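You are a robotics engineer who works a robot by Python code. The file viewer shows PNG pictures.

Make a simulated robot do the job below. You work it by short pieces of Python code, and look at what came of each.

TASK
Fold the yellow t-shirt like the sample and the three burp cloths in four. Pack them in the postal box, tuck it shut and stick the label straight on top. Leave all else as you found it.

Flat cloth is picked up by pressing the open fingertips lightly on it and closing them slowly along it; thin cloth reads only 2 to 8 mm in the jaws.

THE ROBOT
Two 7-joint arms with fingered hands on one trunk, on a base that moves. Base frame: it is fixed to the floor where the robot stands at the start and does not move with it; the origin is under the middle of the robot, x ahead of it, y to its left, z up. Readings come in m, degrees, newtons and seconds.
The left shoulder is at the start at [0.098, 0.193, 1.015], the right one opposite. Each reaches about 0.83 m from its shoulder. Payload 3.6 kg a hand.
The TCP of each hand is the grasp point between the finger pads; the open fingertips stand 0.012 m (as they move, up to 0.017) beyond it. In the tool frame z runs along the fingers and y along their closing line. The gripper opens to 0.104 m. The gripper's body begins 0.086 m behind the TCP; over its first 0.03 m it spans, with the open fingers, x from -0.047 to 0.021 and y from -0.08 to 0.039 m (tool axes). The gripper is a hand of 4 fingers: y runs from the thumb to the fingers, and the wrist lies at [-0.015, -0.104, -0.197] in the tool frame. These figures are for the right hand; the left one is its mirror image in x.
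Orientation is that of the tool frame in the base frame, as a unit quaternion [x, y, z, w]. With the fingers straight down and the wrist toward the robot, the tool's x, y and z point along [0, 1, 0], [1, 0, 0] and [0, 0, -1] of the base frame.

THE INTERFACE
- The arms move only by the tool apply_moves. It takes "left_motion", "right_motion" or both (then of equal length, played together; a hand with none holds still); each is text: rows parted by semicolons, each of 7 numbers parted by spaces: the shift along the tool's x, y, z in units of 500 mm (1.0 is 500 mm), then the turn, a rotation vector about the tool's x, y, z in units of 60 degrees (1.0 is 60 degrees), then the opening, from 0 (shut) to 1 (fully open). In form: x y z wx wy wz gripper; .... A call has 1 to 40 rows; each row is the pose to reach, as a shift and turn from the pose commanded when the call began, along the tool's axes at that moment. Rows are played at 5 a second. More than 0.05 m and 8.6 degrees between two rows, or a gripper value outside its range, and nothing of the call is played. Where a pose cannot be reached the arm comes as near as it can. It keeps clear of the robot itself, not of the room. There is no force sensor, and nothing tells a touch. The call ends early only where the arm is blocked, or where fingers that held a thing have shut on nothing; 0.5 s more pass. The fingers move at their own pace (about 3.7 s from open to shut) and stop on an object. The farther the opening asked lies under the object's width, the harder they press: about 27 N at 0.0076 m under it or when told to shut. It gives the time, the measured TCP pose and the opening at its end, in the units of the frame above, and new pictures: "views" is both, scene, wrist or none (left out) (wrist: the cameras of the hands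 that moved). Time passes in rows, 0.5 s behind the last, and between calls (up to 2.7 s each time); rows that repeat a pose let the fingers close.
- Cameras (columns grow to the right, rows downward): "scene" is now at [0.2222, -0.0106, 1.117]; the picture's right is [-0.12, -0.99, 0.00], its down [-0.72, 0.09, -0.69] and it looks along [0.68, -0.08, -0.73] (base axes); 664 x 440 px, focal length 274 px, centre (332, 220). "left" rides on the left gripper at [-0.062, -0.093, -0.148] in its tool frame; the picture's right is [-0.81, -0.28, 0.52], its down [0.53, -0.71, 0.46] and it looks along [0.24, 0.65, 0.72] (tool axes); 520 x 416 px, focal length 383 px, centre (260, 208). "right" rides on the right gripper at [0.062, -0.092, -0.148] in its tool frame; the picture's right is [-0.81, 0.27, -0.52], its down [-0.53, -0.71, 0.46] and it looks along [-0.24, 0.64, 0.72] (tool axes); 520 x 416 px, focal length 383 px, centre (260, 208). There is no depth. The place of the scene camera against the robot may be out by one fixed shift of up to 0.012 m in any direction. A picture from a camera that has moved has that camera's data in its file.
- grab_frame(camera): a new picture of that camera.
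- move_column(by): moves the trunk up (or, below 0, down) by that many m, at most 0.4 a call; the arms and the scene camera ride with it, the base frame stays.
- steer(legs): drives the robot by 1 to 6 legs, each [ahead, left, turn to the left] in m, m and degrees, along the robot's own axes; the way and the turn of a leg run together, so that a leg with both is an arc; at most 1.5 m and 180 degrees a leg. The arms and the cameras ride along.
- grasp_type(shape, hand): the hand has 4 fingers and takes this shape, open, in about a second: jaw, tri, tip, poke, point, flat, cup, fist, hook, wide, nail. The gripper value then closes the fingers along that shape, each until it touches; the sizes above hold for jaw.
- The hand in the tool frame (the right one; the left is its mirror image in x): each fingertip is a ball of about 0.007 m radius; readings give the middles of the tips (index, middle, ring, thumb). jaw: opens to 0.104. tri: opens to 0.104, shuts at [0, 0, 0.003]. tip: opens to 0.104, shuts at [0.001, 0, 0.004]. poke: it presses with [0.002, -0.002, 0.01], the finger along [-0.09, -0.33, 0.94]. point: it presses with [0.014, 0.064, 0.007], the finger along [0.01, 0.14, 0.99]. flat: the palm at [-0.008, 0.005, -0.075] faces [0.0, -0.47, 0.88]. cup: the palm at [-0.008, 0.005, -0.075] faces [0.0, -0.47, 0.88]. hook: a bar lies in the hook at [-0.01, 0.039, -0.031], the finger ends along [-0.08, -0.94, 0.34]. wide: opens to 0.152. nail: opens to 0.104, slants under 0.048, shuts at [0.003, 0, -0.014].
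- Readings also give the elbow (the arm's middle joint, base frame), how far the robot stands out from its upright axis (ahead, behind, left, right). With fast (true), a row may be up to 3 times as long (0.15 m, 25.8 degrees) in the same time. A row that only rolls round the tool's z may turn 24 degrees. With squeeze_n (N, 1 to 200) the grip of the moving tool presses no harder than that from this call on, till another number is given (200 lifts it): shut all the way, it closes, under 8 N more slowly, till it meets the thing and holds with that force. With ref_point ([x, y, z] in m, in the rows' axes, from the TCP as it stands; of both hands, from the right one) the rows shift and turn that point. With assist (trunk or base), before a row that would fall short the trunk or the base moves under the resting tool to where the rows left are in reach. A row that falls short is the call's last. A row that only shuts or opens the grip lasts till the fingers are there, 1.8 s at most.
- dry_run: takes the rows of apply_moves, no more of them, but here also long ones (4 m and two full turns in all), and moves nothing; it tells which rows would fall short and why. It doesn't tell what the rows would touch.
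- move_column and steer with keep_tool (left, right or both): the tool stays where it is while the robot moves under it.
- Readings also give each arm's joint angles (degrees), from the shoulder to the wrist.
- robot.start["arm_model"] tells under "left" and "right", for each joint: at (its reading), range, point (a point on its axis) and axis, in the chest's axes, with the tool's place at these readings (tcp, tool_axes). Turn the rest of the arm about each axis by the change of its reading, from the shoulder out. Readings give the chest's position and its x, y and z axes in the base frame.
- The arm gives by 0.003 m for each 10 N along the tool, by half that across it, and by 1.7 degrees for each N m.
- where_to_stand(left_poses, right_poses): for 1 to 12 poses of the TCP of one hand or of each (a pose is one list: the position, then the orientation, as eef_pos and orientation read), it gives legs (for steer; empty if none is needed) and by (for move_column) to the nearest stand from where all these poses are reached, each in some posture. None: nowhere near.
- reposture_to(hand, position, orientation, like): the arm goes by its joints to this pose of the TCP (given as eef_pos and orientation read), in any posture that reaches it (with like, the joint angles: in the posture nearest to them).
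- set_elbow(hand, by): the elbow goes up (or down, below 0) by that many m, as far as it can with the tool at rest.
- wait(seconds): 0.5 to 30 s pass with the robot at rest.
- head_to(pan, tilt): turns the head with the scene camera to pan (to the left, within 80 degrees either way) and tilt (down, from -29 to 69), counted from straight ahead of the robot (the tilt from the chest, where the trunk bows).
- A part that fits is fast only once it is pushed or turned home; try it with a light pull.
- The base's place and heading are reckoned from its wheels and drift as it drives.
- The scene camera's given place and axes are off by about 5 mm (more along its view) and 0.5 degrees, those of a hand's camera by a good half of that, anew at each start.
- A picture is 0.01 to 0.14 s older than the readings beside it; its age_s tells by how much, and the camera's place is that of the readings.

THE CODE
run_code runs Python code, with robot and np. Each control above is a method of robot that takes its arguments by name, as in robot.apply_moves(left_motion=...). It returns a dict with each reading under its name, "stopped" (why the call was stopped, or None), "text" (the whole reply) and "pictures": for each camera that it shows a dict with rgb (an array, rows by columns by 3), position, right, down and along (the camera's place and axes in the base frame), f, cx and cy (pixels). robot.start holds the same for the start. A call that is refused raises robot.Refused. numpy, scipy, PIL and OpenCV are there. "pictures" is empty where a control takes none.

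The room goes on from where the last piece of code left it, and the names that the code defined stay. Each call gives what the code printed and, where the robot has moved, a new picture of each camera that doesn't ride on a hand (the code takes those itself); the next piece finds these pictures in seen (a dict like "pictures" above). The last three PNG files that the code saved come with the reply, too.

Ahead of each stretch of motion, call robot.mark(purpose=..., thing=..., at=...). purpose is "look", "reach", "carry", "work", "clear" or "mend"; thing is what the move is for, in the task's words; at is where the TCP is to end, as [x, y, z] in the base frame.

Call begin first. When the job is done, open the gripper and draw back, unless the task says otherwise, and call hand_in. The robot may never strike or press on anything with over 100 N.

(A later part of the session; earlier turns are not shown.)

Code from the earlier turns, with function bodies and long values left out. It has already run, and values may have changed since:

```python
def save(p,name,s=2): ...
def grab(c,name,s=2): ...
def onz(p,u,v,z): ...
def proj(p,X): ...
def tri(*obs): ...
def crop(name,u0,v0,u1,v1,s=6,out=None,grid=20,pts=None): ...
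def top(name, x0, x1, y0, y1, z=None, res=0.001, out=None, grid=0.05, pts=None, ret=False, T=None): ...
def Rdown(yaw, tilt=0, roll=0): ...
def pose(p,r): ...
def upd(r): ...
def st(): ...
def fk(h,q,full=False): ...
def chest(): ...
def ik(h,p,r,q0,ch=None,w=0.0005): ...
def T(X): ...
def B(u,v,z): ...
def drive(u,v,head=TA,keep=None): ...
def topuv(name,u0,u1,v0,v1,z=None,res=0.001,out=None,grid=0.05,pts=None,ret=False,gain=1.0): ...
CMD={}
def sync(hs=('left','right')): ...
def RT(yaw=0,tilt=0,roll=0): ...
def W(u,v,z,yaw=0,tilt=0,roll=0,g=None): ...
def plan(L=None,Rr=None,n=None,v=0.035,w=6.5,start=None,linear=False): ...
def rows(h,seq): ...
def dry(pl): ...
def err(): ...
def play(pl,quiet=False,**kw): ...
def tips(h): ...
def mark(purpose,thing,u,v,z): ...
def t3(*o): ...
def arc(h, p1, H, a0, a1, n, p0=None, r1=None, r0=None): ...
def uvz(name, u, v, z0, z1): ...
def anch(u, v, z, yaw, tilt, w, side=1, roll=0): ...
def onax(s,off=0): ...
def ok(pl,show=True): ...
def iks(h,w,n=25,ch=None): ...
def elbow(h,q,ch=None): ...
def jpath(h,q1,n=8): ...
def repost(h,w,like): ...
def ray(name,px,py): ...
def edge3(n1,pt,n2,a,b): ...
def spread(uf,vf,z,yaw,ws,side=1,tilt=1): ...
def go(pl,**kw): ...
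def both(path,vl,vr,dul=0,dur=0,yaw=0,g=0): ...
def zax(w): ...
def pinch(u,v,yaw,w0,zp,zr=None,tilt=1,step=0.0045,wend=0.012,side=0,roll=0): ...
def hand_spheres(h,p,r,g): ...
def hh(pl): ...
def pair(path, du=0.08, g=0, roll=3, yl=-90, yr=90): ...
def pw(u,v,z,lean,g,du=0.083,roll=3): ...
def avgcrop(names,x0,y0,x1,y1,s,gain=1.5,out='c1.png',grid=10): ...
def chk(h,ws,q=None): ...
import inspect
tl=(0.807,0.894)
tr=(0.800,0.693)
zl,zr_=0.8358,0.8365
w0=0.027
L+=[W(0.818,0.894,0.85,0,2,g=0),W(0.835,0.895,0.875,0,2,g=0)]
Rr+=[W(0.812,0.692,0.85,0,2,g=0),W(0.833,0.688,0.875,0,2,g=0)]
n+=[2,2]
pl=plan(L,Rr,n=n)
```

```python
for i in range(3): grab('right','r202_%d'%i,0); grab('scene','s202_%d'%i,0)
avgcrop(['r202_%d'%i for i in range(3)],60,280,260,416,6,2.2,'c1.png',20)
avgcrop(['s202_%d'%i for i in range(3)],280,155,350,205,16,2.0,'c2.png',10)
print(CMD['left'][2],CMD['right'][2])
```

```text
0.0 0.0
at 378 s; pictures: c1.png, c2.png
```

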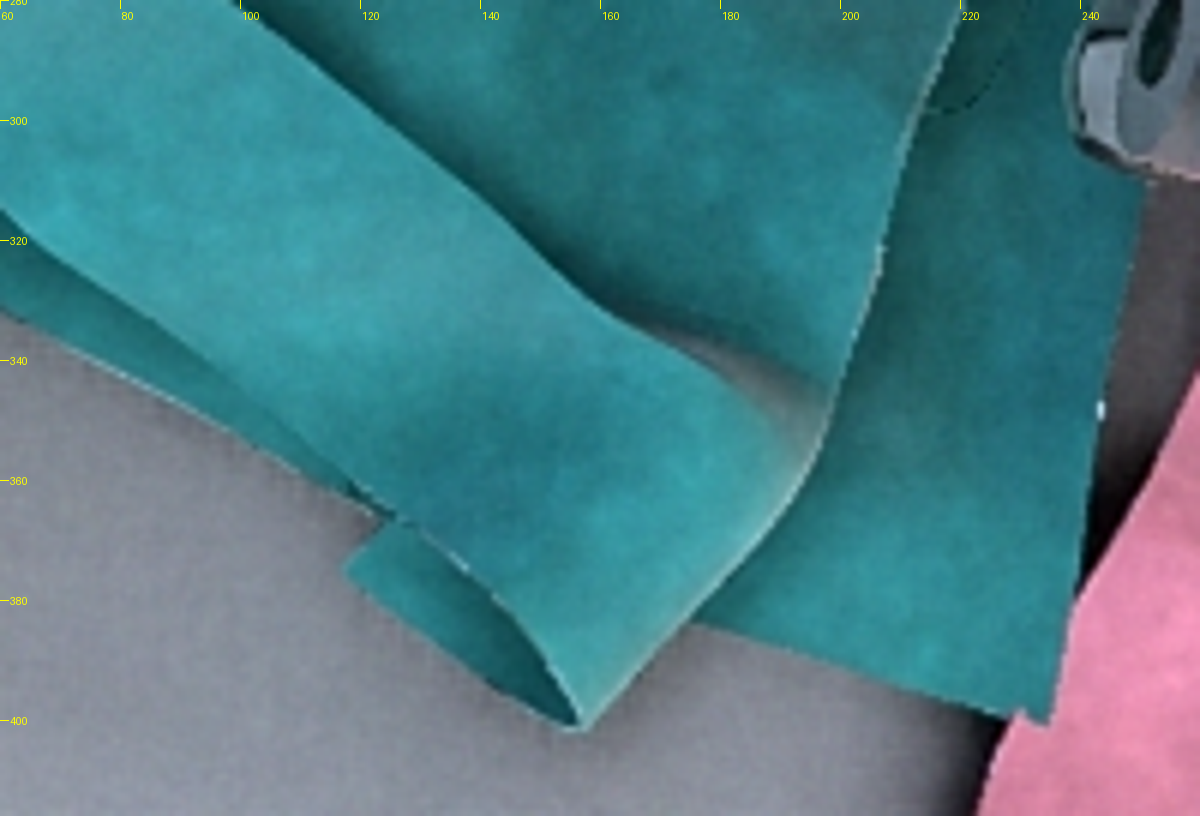

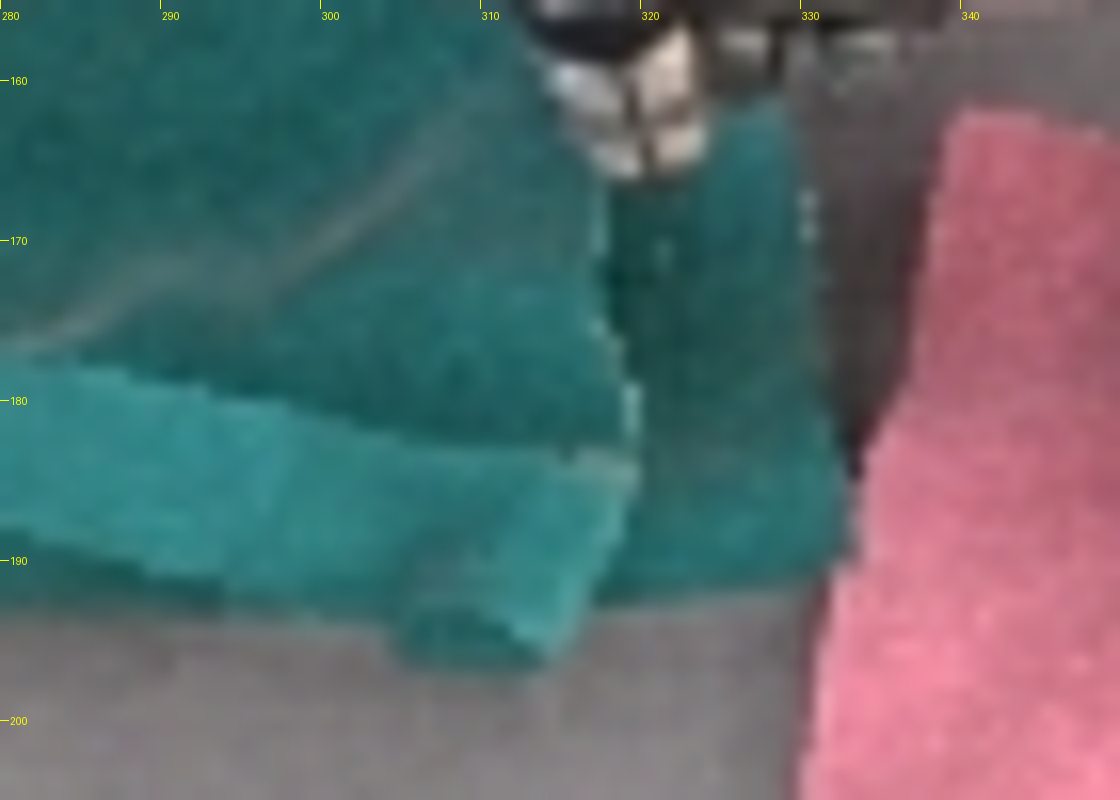

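```python
print(t3(('r202',157,401),('s202',314.3,196.5)))
print(t3(('r202',118,375),('s202',304.5,196)))
print(t3(('r202',197,353),('s202',319.5,184)))
print(t3(('r202',234,400),('s202',332,191.5)))
for z in (0.824,0.83,0.838):
    print(z,[np.round(T(onz('r202',x,y,z)),4) for x,y in ((157,401),(118,375),(176,384),(197,353),(163,333),(125,366))])
```

```text
(array([0.7801, 0.6973, 0.8295]), [0.0006, 0.0006])
(array([0.7841, 0.718 , 0.8251]), [0.0007, 0.0007])
(array([0.8075, 0.6878, 0.8327]), [0.0016, 0.0016])
(array([0.7945, 0.6605, 0.8283]), [0.0009, 0.0009])
0.824 [array([0.7809, 0.6963, 0.824 ]), array([0.7839, 0.7184, 0.824 ]), array([0.7913, 0.6906, 0.824 ]), array([0.8094, 0.6862, 0.824 ]), array([0.8106, 0.7074, 0.824 ]), array([0.7886, 0.7174, 0.824 ])]
0.83 [array([0.7796, 0.6979, 0.83  ]), array([0.7824, 0.7194, 0.83  ]), array([0.7896, 0.6925, 0.83  ]), array([0.8072, 0.6882, 0.83  ]), array([0.8083, 0.7087, 0.83  ]), array([0.787 , 0.7184, 0.83  ])]
0.838 [array([0.7778, 0.7001, 0.838 ]), array([0.7805, 0.7206, 0.838 ]), array([0.7874, 0.6949, 0.838 ]), array([0.8042, 0.6908, 0.838 ]), array([0.8053, 0.7104, 0.838 ]), array([0.7849, 0.7197, 0.838 ])]
at 378 s; pictures: none, as the robot has not moved
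```

```python
tr=(0.780,0.711); z=0.8335; w0=0.034
Rr=[anch(0.80,0.70,0.872,0,2,0.017,-1),anch(*tr,0.855,0,1,w0,-1),anch(*tr,0.842,0,1,w0,-1),anch(*tr,z,0,1,w0,-1)]
n=[3,3,1,2]
for w in (0.0295,0.025,0.0205,0.016,0.0115,0.006,0.0,0.0,0.0,0.0):
    Rr.append(anch(*tr,z,0,1,w,-1)); n.append(1)
Rr+=[W(0.793,0.710,0.85,0,1,g=0),W(0.815,0.703,0.872,0,2,g=0)]
n+=[2,2]
pl=plan(None,Rr,n=n)
mark('mend','teal burp cloth',0.815,0.703,0.872)
go(pl)
grab('scene','s203',0); grab('left','l203',2); grab('right','r203',2)
crop('s203',190,110,420,230,6,out='c1.png',grid=0)
```

```text
["right joints allow a turn about the tool's z of: [110.0, -190.0]"]
rows 23 clock 383.5
left at [0.8355 0.8942 0.8748] off mm [-0.  -0.3 -0.3] deg 0.0 w 0.0 jaw q [68.8, 60.2, -62.4, 114.9, 33.1, -63.7, 58.5]
right at [0.815  0.7025 0.8718] off mm [-0.  -0.5 -0.2] deg 0.14 w 0.0046 jaw q [87.9, 17.7, -88.4, 104.7, 25.4, -88.1, 87.5]
at 384 s; pictures: scene, l203.png, r203.png, c1.png
```

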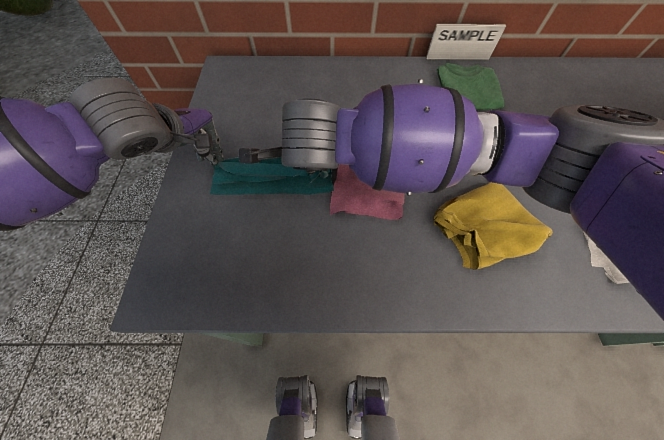

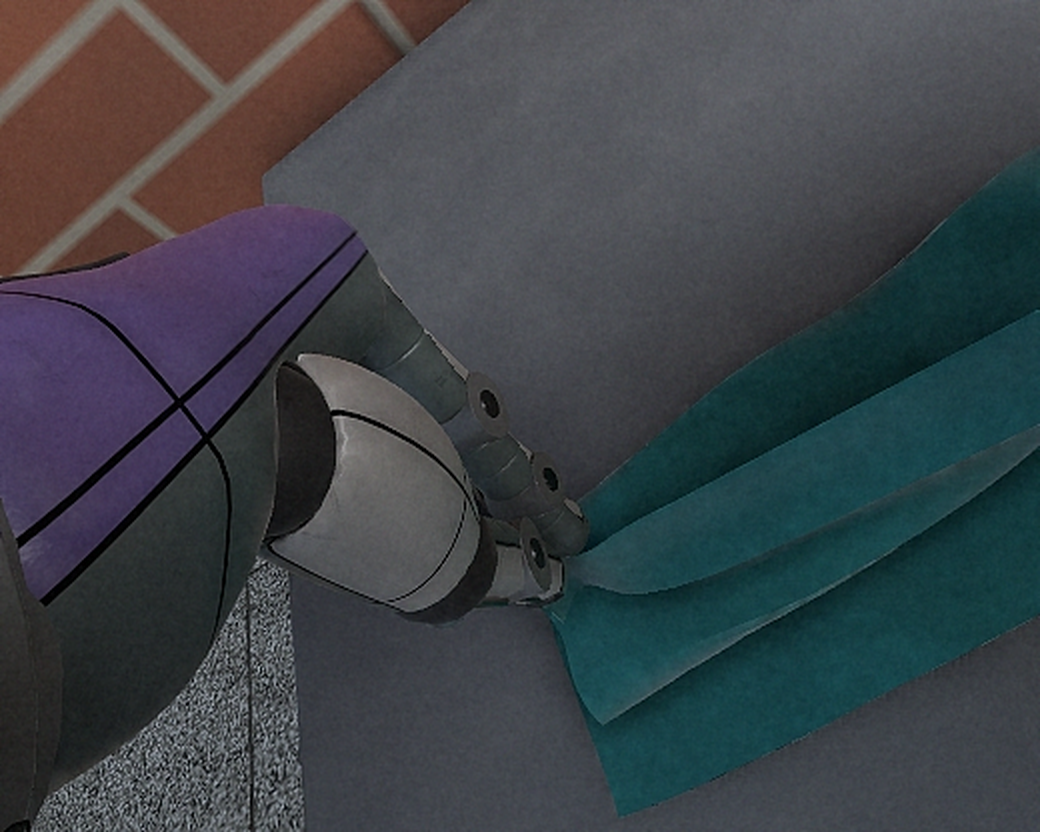

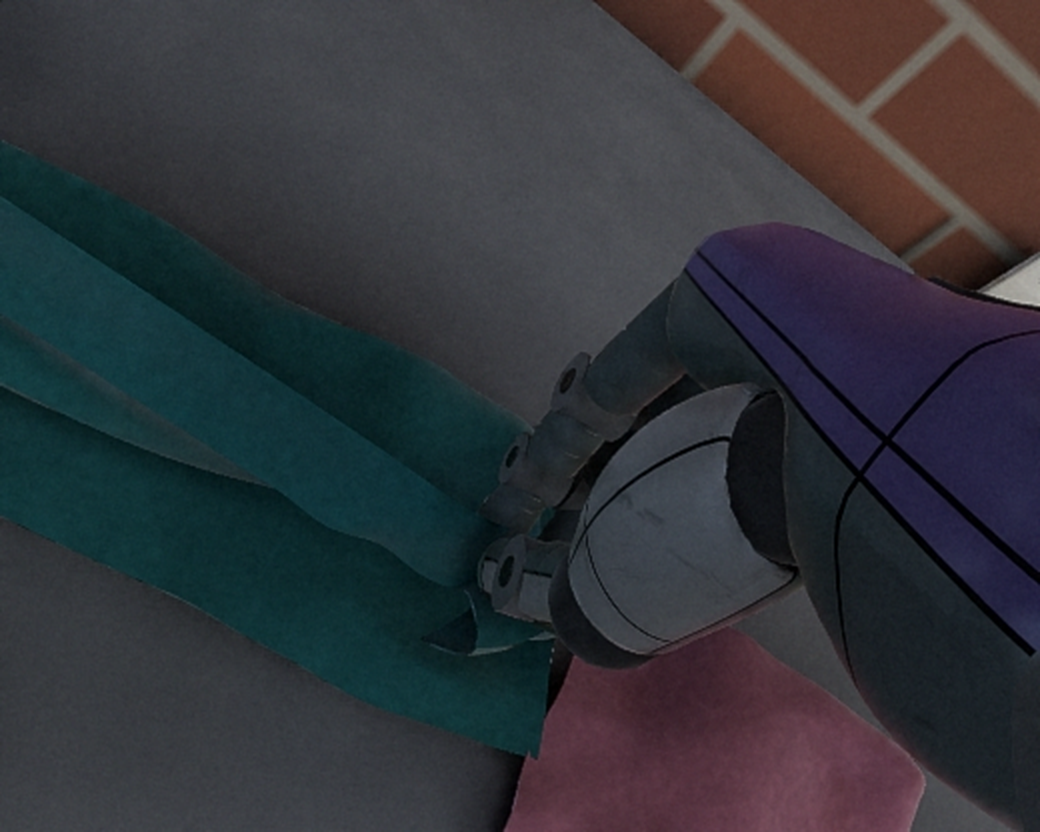

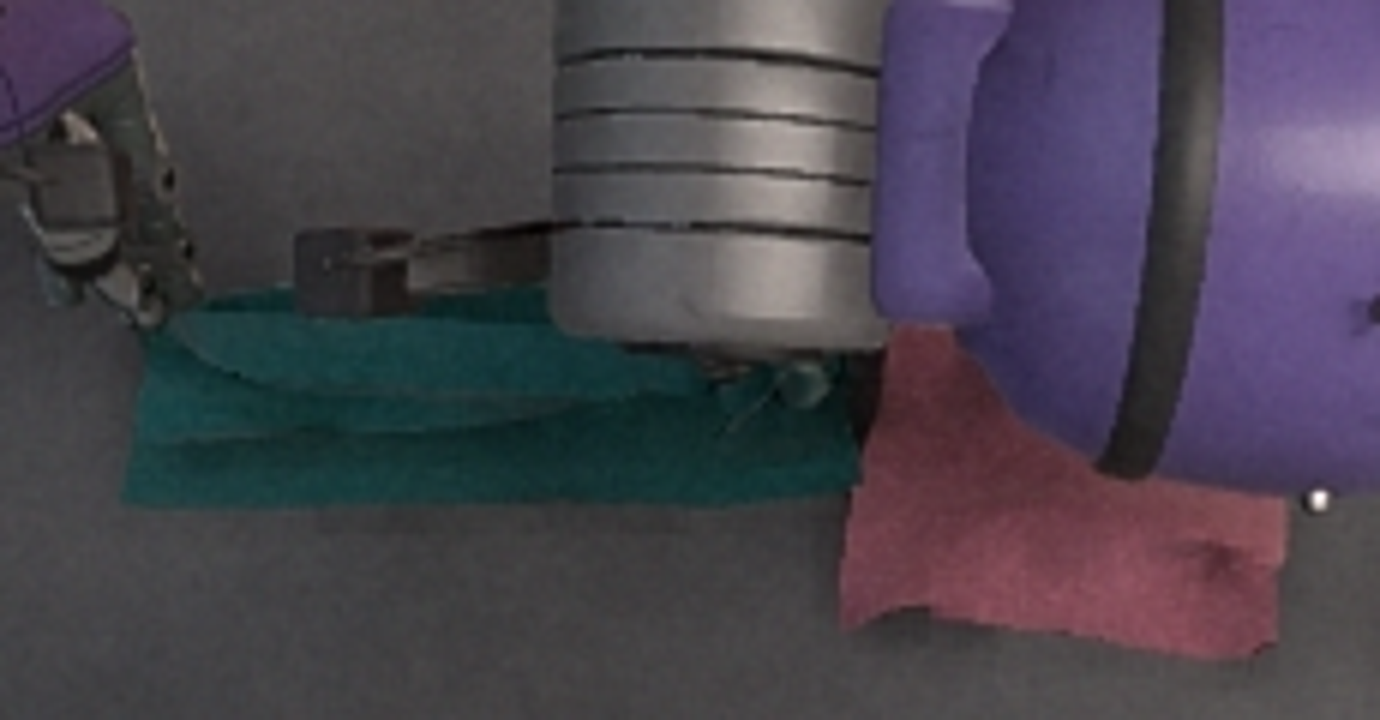

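```python
L=[W(0.88,0.895,0.915,0,2,g=0),W(0.94,0.896,0.925,0,4,g=0),W(0.985,0.896,0.90,0,6,g=0)]
Rr=[W(0.875,0.700,0.912,0,2,g=0),W(0.94,0.699,0.922,0,4,g=0),W(0.99,0.699,0.90,0,6,g=0)]
pl=plan(L,Rr,n=[4,3,4])
mark('mend','teal burp cloth',0.987,0.80,0.90)
go(pl)
grab('scene','s204',0); grab('left','l204',2); grab('right','r204',2)
crop('s204',190,90,420,230,6,out='c1.png',grid=0)
```

```text
["left joints allow a turn about the tool's z of: [70.0, -90.0]", "right joints allow a turn about the tool's z of: [50.0, -70.0]"]
rows 11 clock 386.5
left at [0.9853 0.8953 0.9004] off mm [ 0.3 -0.7  0.4] deg 0.18 w 0.0 jaw q [81.6, 41.9, -61.4, 80.8, 39.8, -55.9, 40.1]
right at [0.9909 0.7002 0.9007] off mm [0.9 1.2 0.7] deg 0.14 w 0.005 jaw q [95.4, 6.7, -82.9, 63.4, 32.3, -64.5, 66.8]
at 388 s; pictures: scene, l204.png, r204.png, c1.png
```

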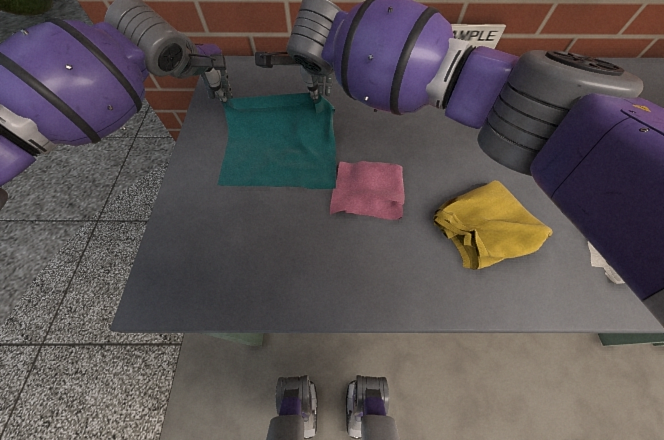

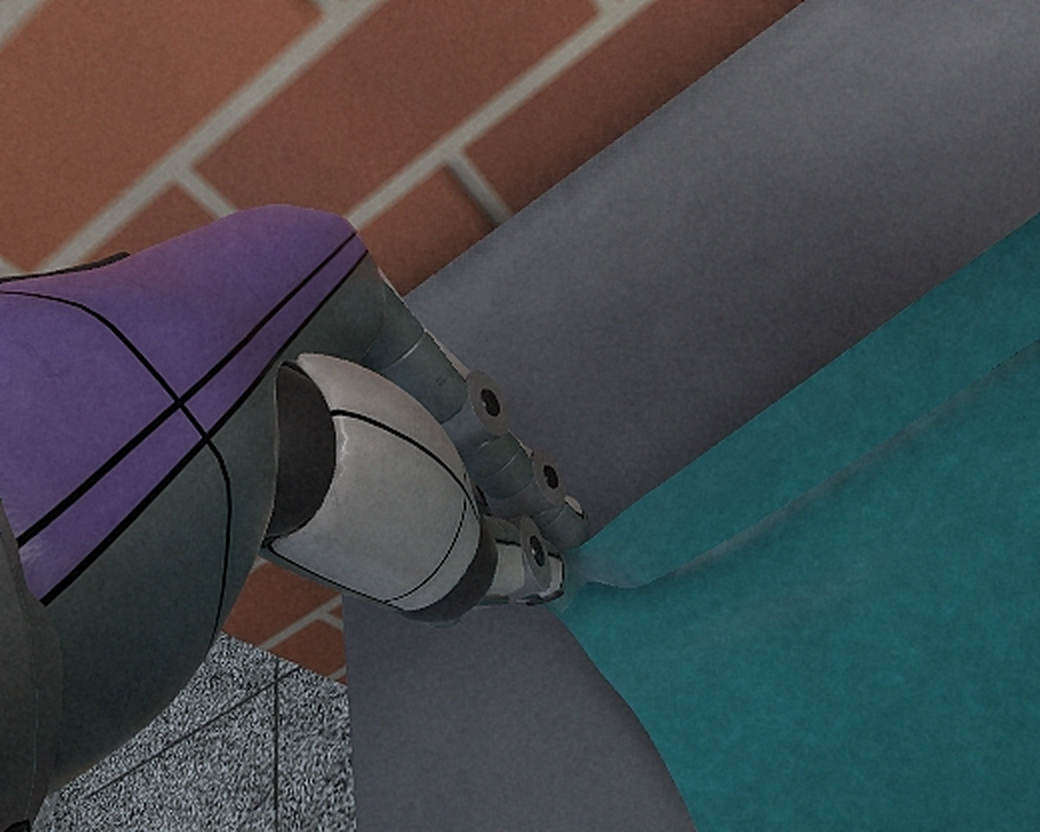

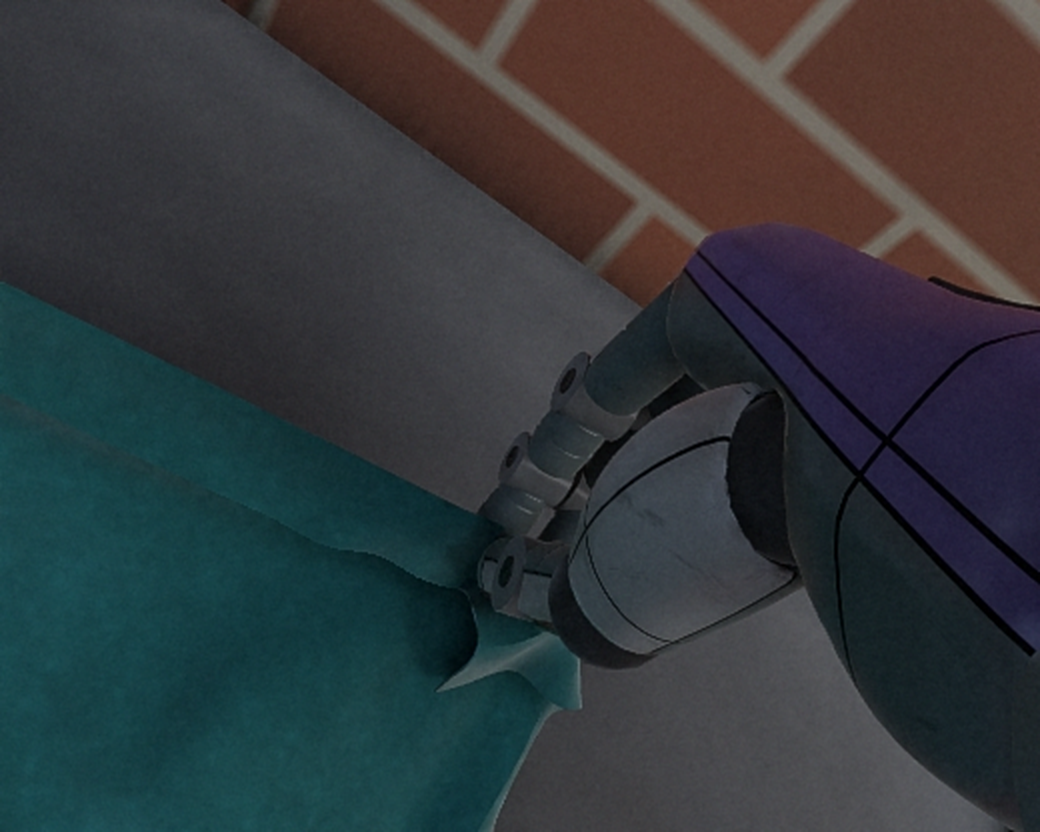

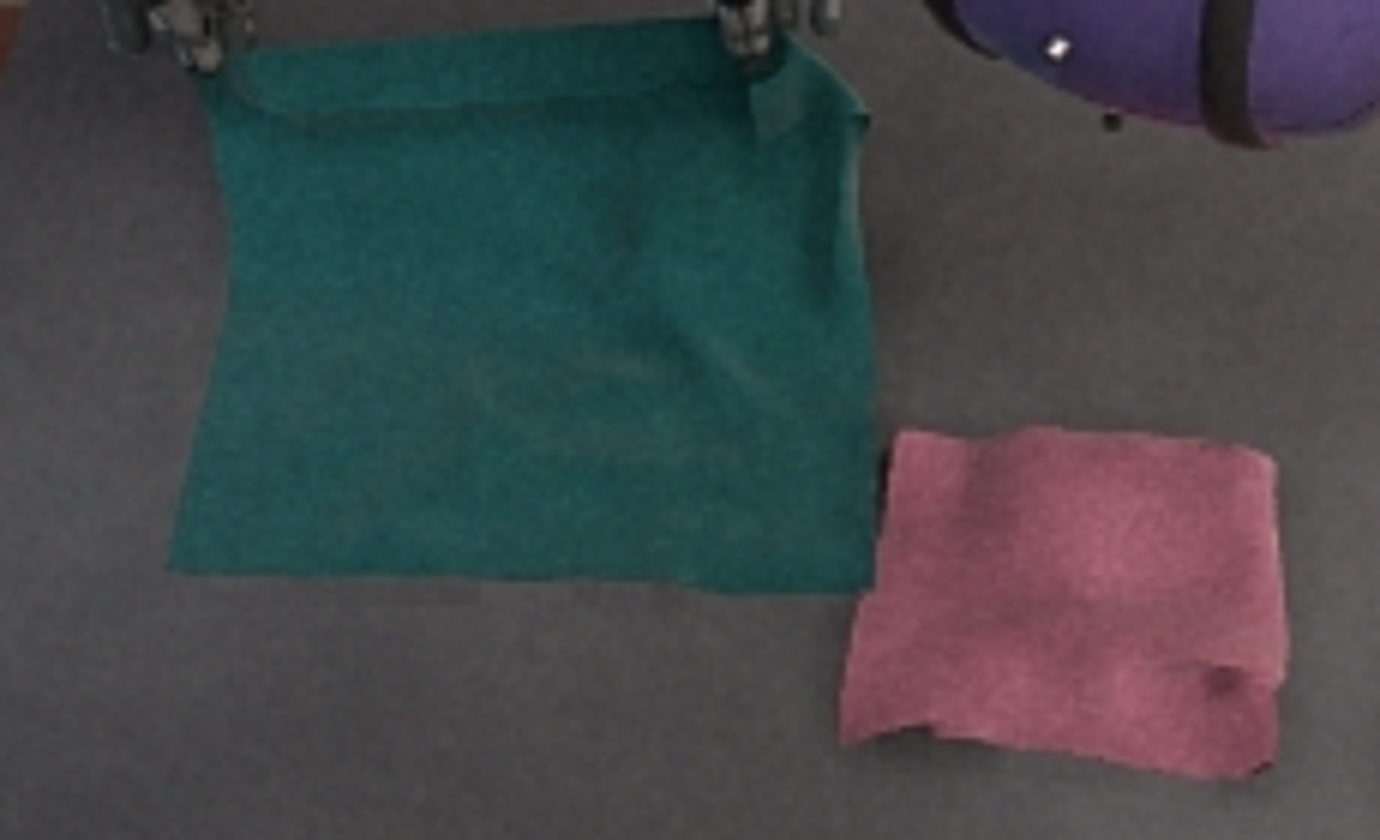

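```python
topuv('s204',0.70,1.10,0.48,1.0,z=0.824,res=0.0005,out='c3.png',gain=1.6)
for x,y in ((218,185),(335.5,188.5),(300,187),(228.3,137),(335.5,150)):
    print(np.round(T(onz('s204',x,y,0.825)),4))
```

```text
[0.8116 0.9003 0.825 ]
[0.8031 0.6537 0.825 ]
[0.8068 0.7279 0.825 ]
[0.9475 0.9029 0.825 ]
[0.9082 0.6532 0.825 ]
at 388 s; pictures: c3.png
```

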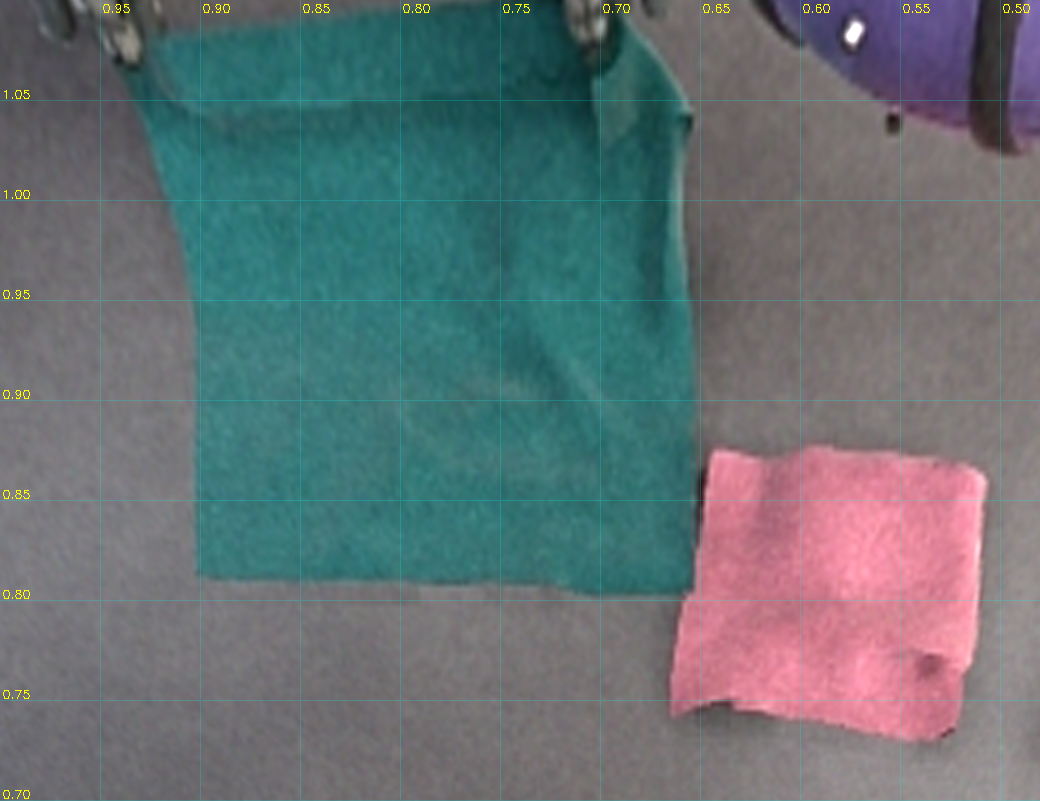

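```python
L=[W(0.935,0.895,0.900,0,0,g=0),W(0.895,0.895,0.892,-3,-6,g=0),W(0.866,0.895,0.873,-5,-12,g=0)]
Rr=[W(0.932,0.697,0.901,4,0,g=0),W(0.889,0.697,0.894,12,-6,g=0),W(0.858,0.697,0.875,18,-12,g=0)]
pl=plan(L,Rr,n=[3,3,3])
mark('work','teal burp cloth',0.862,0.80,0.874)
go(pl)
grab('scene','s205',0); grab('left','l205',2); grab('right','r205',2)
crop('s205',190,90,420,230,6,out='c1.png',grid=0)
```

```text
["left joints allow a turn about the tool's z of: [100.0, -130.0]", "right joints allow a turn about the tool's z of: [90.0, -90.0]"]
rows 9 clock 389.9
left at [0.8666 0.8943 0.8731] off mm [ 0.6 -0.7  0.1] deg 0.36 w 0.0 jaw q [77.2, 50.6, -61.7, 96.5, 52.7, -70.3, 37.1]
right at [0.8587 0.6987 0.8765] off mm [0.7 1.7 1.5] deg 0.41 w 0.0048 jaw q [92.3, 16.7, -82.5, 86.2, 49.4, -73.6, 53.2]
at 391 s; pictures: scene, l205.png, r205.png, c1.png
```

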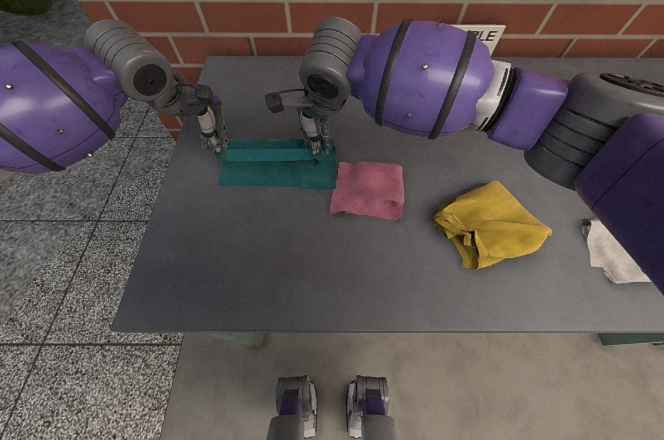

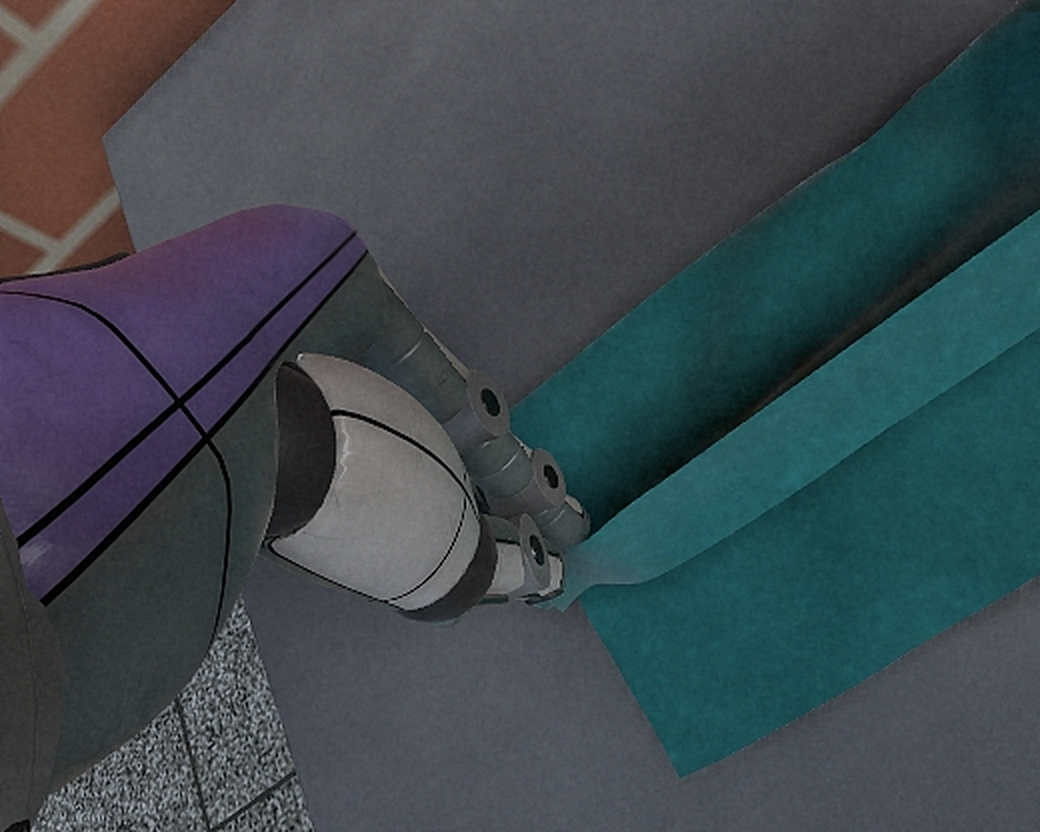

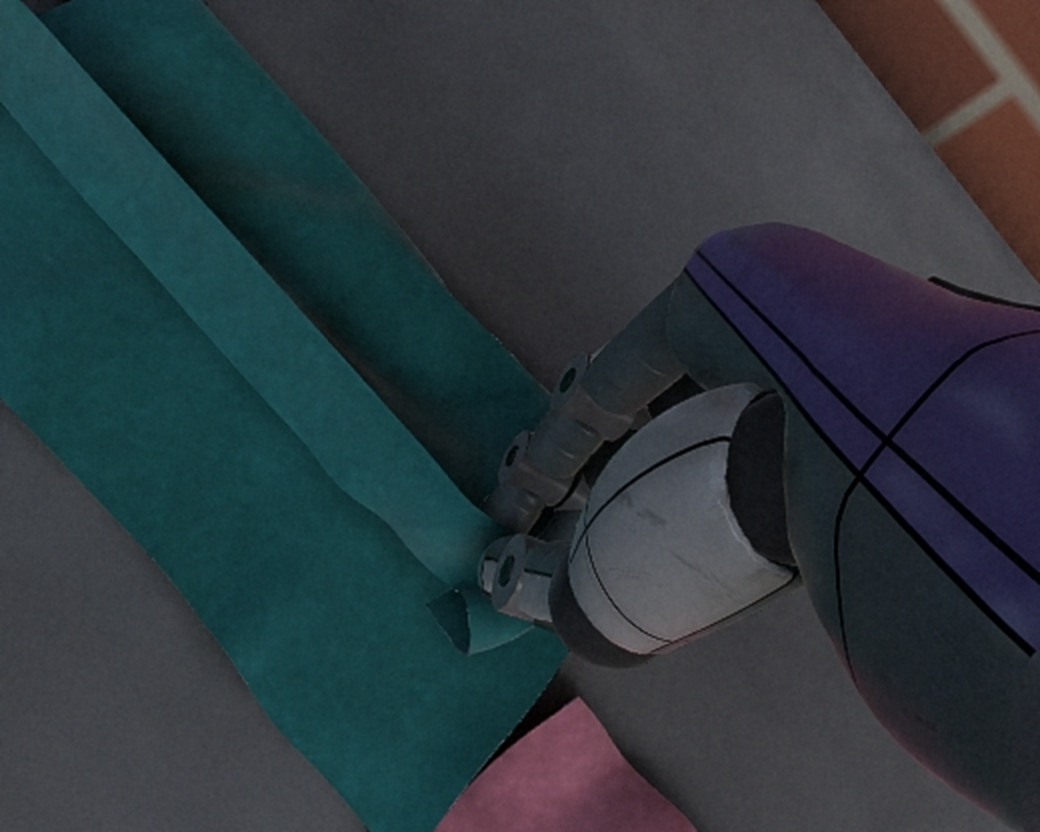

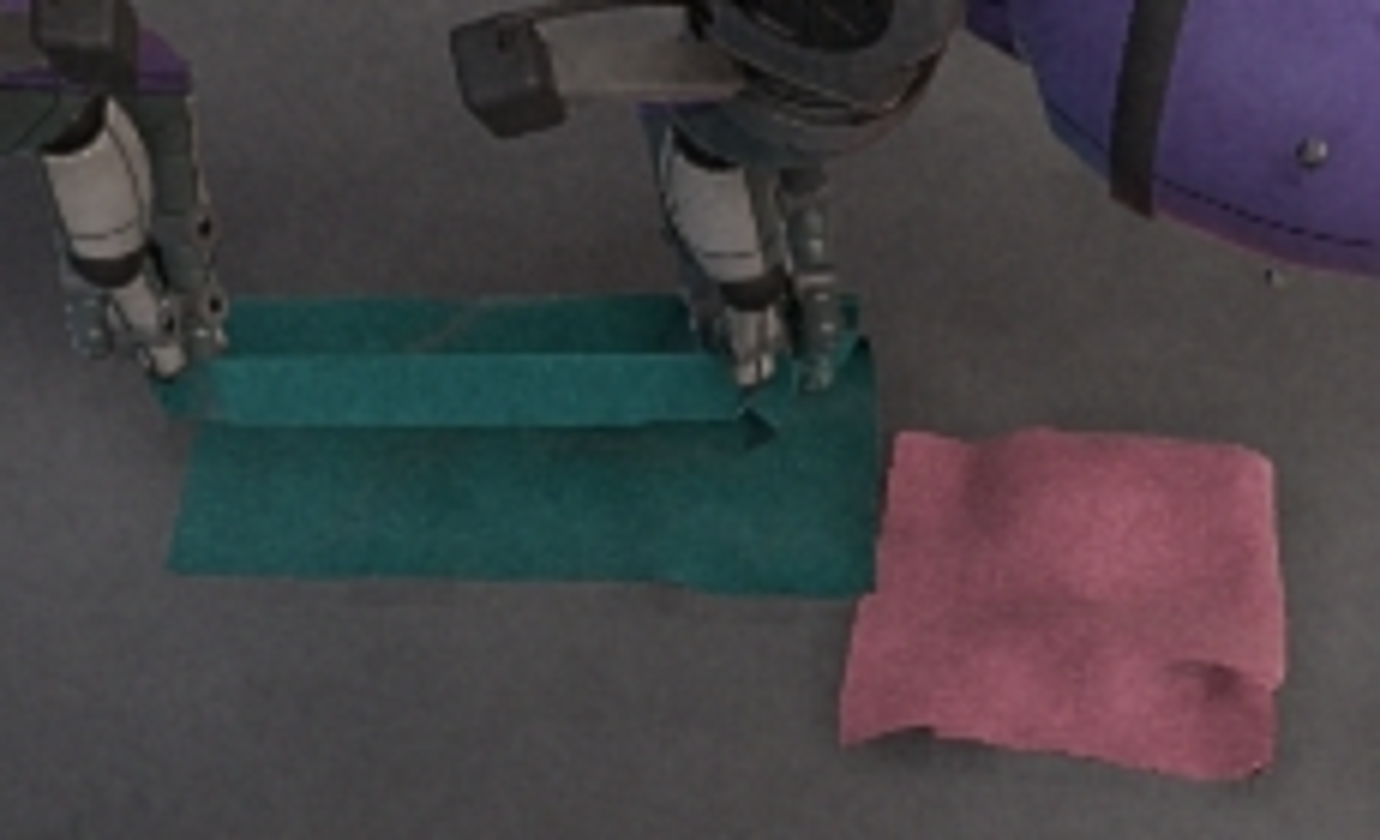

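```python
for z in (0.826,0.835):
  print(z,[np.round(T(onz('s205',x,y,z))[:2],4) for x,y in ((232,140),(265,140.5),(300,139),(332,139.5))])
print(edge3('l205',(350,132),'s205',(228,140),(300,139.5)))
print(edge3('r205',(200,115),'s205',(228,140),(330,139.5)))
print('ridge',edge3('l205',(420,178),'s205',(230,149.3),(300,149)))
print('hem',edge3('l205',(420,230),'s205',(230,161),(290,160.7)))
print('ridge r',edge3('r205',(150,158),'s205',(230,149.3),(300,149)))
print('hem r',edge3('r205',(125,190),'s205',(230,161),(290,160.7)))
print(tips('left'),tips('right'))
```

```text
0.826 [array([0.9376, 0.8925]), array([0.9362, 0.816 ]), array([0.9409, 0.7353]), array([0.9395, 0.6611])]
0.835 [array([0.9289, 0.8881]), array([0.9275, 0.813 ]), array([0.9321, 0.7339]), array([0.9307, 0.6611])]
[0.9159 0.816  0.8491]
[0.911  0.7841 0.8543]
ridge [0.8574 0.8115 0.8834]
hem [0.8461 0.8227 0.8615]
ridge r [0.8527 0.7721 0.8889]
hem r [0.8433 0.7716 0.8653]
[[0.8679 0.8849 0.8689]
 [0.8693 0.9057 0.8675]
 [0.8693 0.9219 0.8724]
 [0.8623 0.896  0.8712]] [[0.866  0.7069 0.8709]
 [0.8686 0.6913 0.872 ]
 [0.8708 0.6742 0.8755]
 [0.8561 0.6996 0.8763]]
at 391 s; pictures: none, as the robot has not moved
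```

```python
L=[W(0.848,0.895,0.866,-5,-14,g=0),W(0.840,0.895,0.853,-5,-14,g=0),W(0.843,0.895,0.839,-4,-8,g=0),W(0.844,0.895,0.8318,-2,1,g=0)]
Rr=[W(0.840,0.697,0.867,22,-14,g=0),W(0.832,0.696,0.854,26,-14,g=0),W(0.835,0.697,0.840,28,-8,g=0),W(0.836,0.698,0.8318,28,1,g=0)]
n=[1,1,2,2]
fl=(0.844+0.008,0.895); fr=(0.836+0.008*np.cos(np.radians(28)),0.698+0.008*np.sin(np.radians(28)))
for w in (0.012,0.0175,0.023,0.0285,0.034,0.034):
    L.append(anch(*fl,0.8315,-2,1.5,w,1)); Rr.append(anch(*fr,0.8315,28,1.5,w,1)); n.append(1)
pl=plan(L,Rr,n=n)
mark('work','teal burp cloth',0.83,0.80,0.8315)
go(pl)
grab('scene','s206',0); grab('left','l206',2); grab('right','r206',2)
crop('s206',190,110,420,230,6,out='c1.png',grid=0)
print(tips('left'),tips('right'))
```

```text
["left joints allow a turn about the tool's z of: [200.0, -130.0]", "right joints allow a turn about the tool's z of: [150.0, -130.0]"]
rows 12 clock 394.2
left at [0.828  0.8949 0.8325] off mm [ 0.6 -0.9  1.6] deg 0.32 w 0.0393 jaw q [63.1, 58.8, -62.5, 111.2, 29.1, -58.1, 57.4]
right at [0.822  0.6912 0.8334] off mm [0.6 0.9 2.5] deg 0.14 w 0.0394 jaw q [83.2, 26.4, -86.5, 101.8, 29.3, -61.5, 57.3]
[[0.8525 0.889  0.8292]
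 [0.8522 0.9053 0.8295]
 [0.854  0.9222 0.8328]
 [0.7966 0.8951 0.8297]] [[0.8391 0.7067 0.8297]
 [0.8488 0.6933 0.8309]
 [0.8545 0.6788 0.8339]
 [0.7951 0.678  0.8305]]
at 395 s; pictures: scene, l206.png, r206.png, c1.png
```

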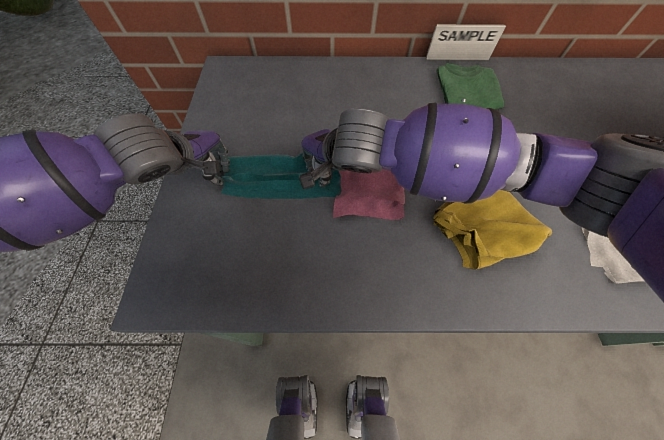

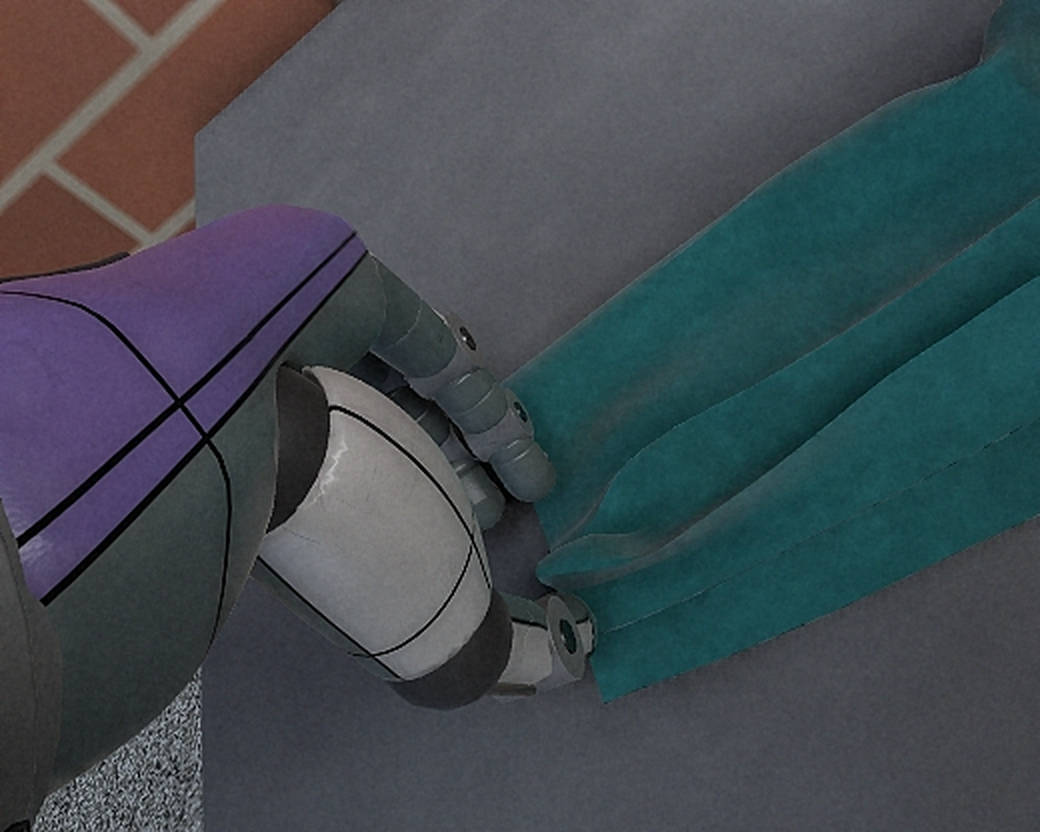

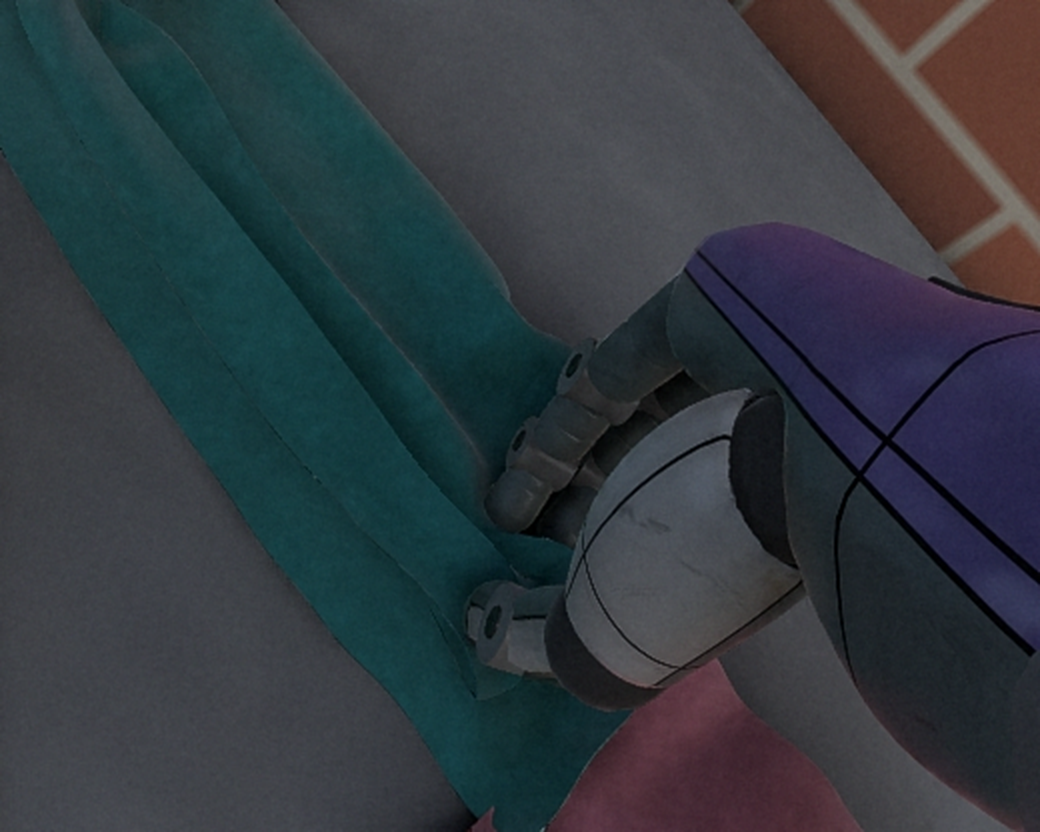

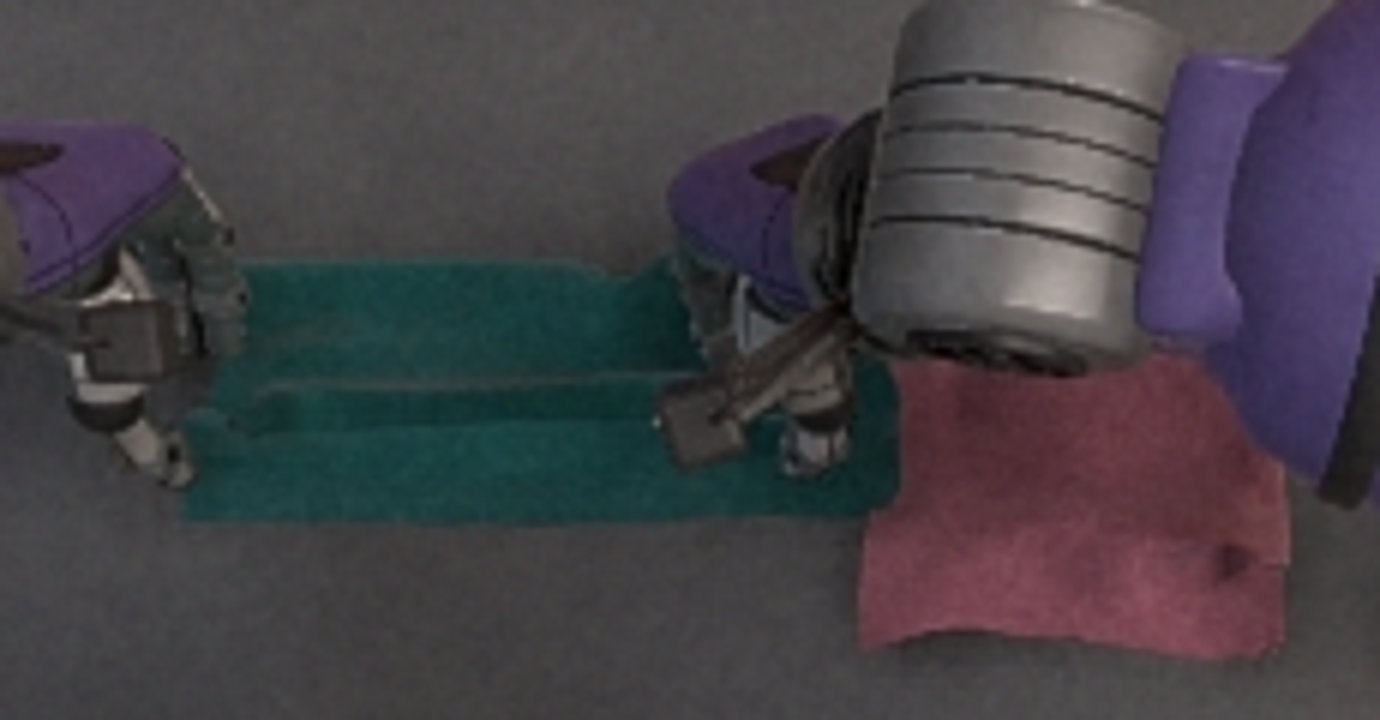

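```python
for i in range(3): grab('left','l206_%d'%i,0); grab('right','r206_%d'%i,0); grab('scene','s206_%d'%i,0)
avgcrop(['l206_%d'%i for i in range(3)],220,150,420,370,5,2.2,'c2.png',20)
avgcrop(['r206_%d'%i for i in range(3)],160,140,380,416,4,2.2,'c3.png',20)
topuv('s206',0.70,0.98,0.48,0.98,z=0.828,res=0.0005,out='c1.png',gain=1.8)
```

```text
at 395 s; pictures: c2.png, c3.png, c1.png
```

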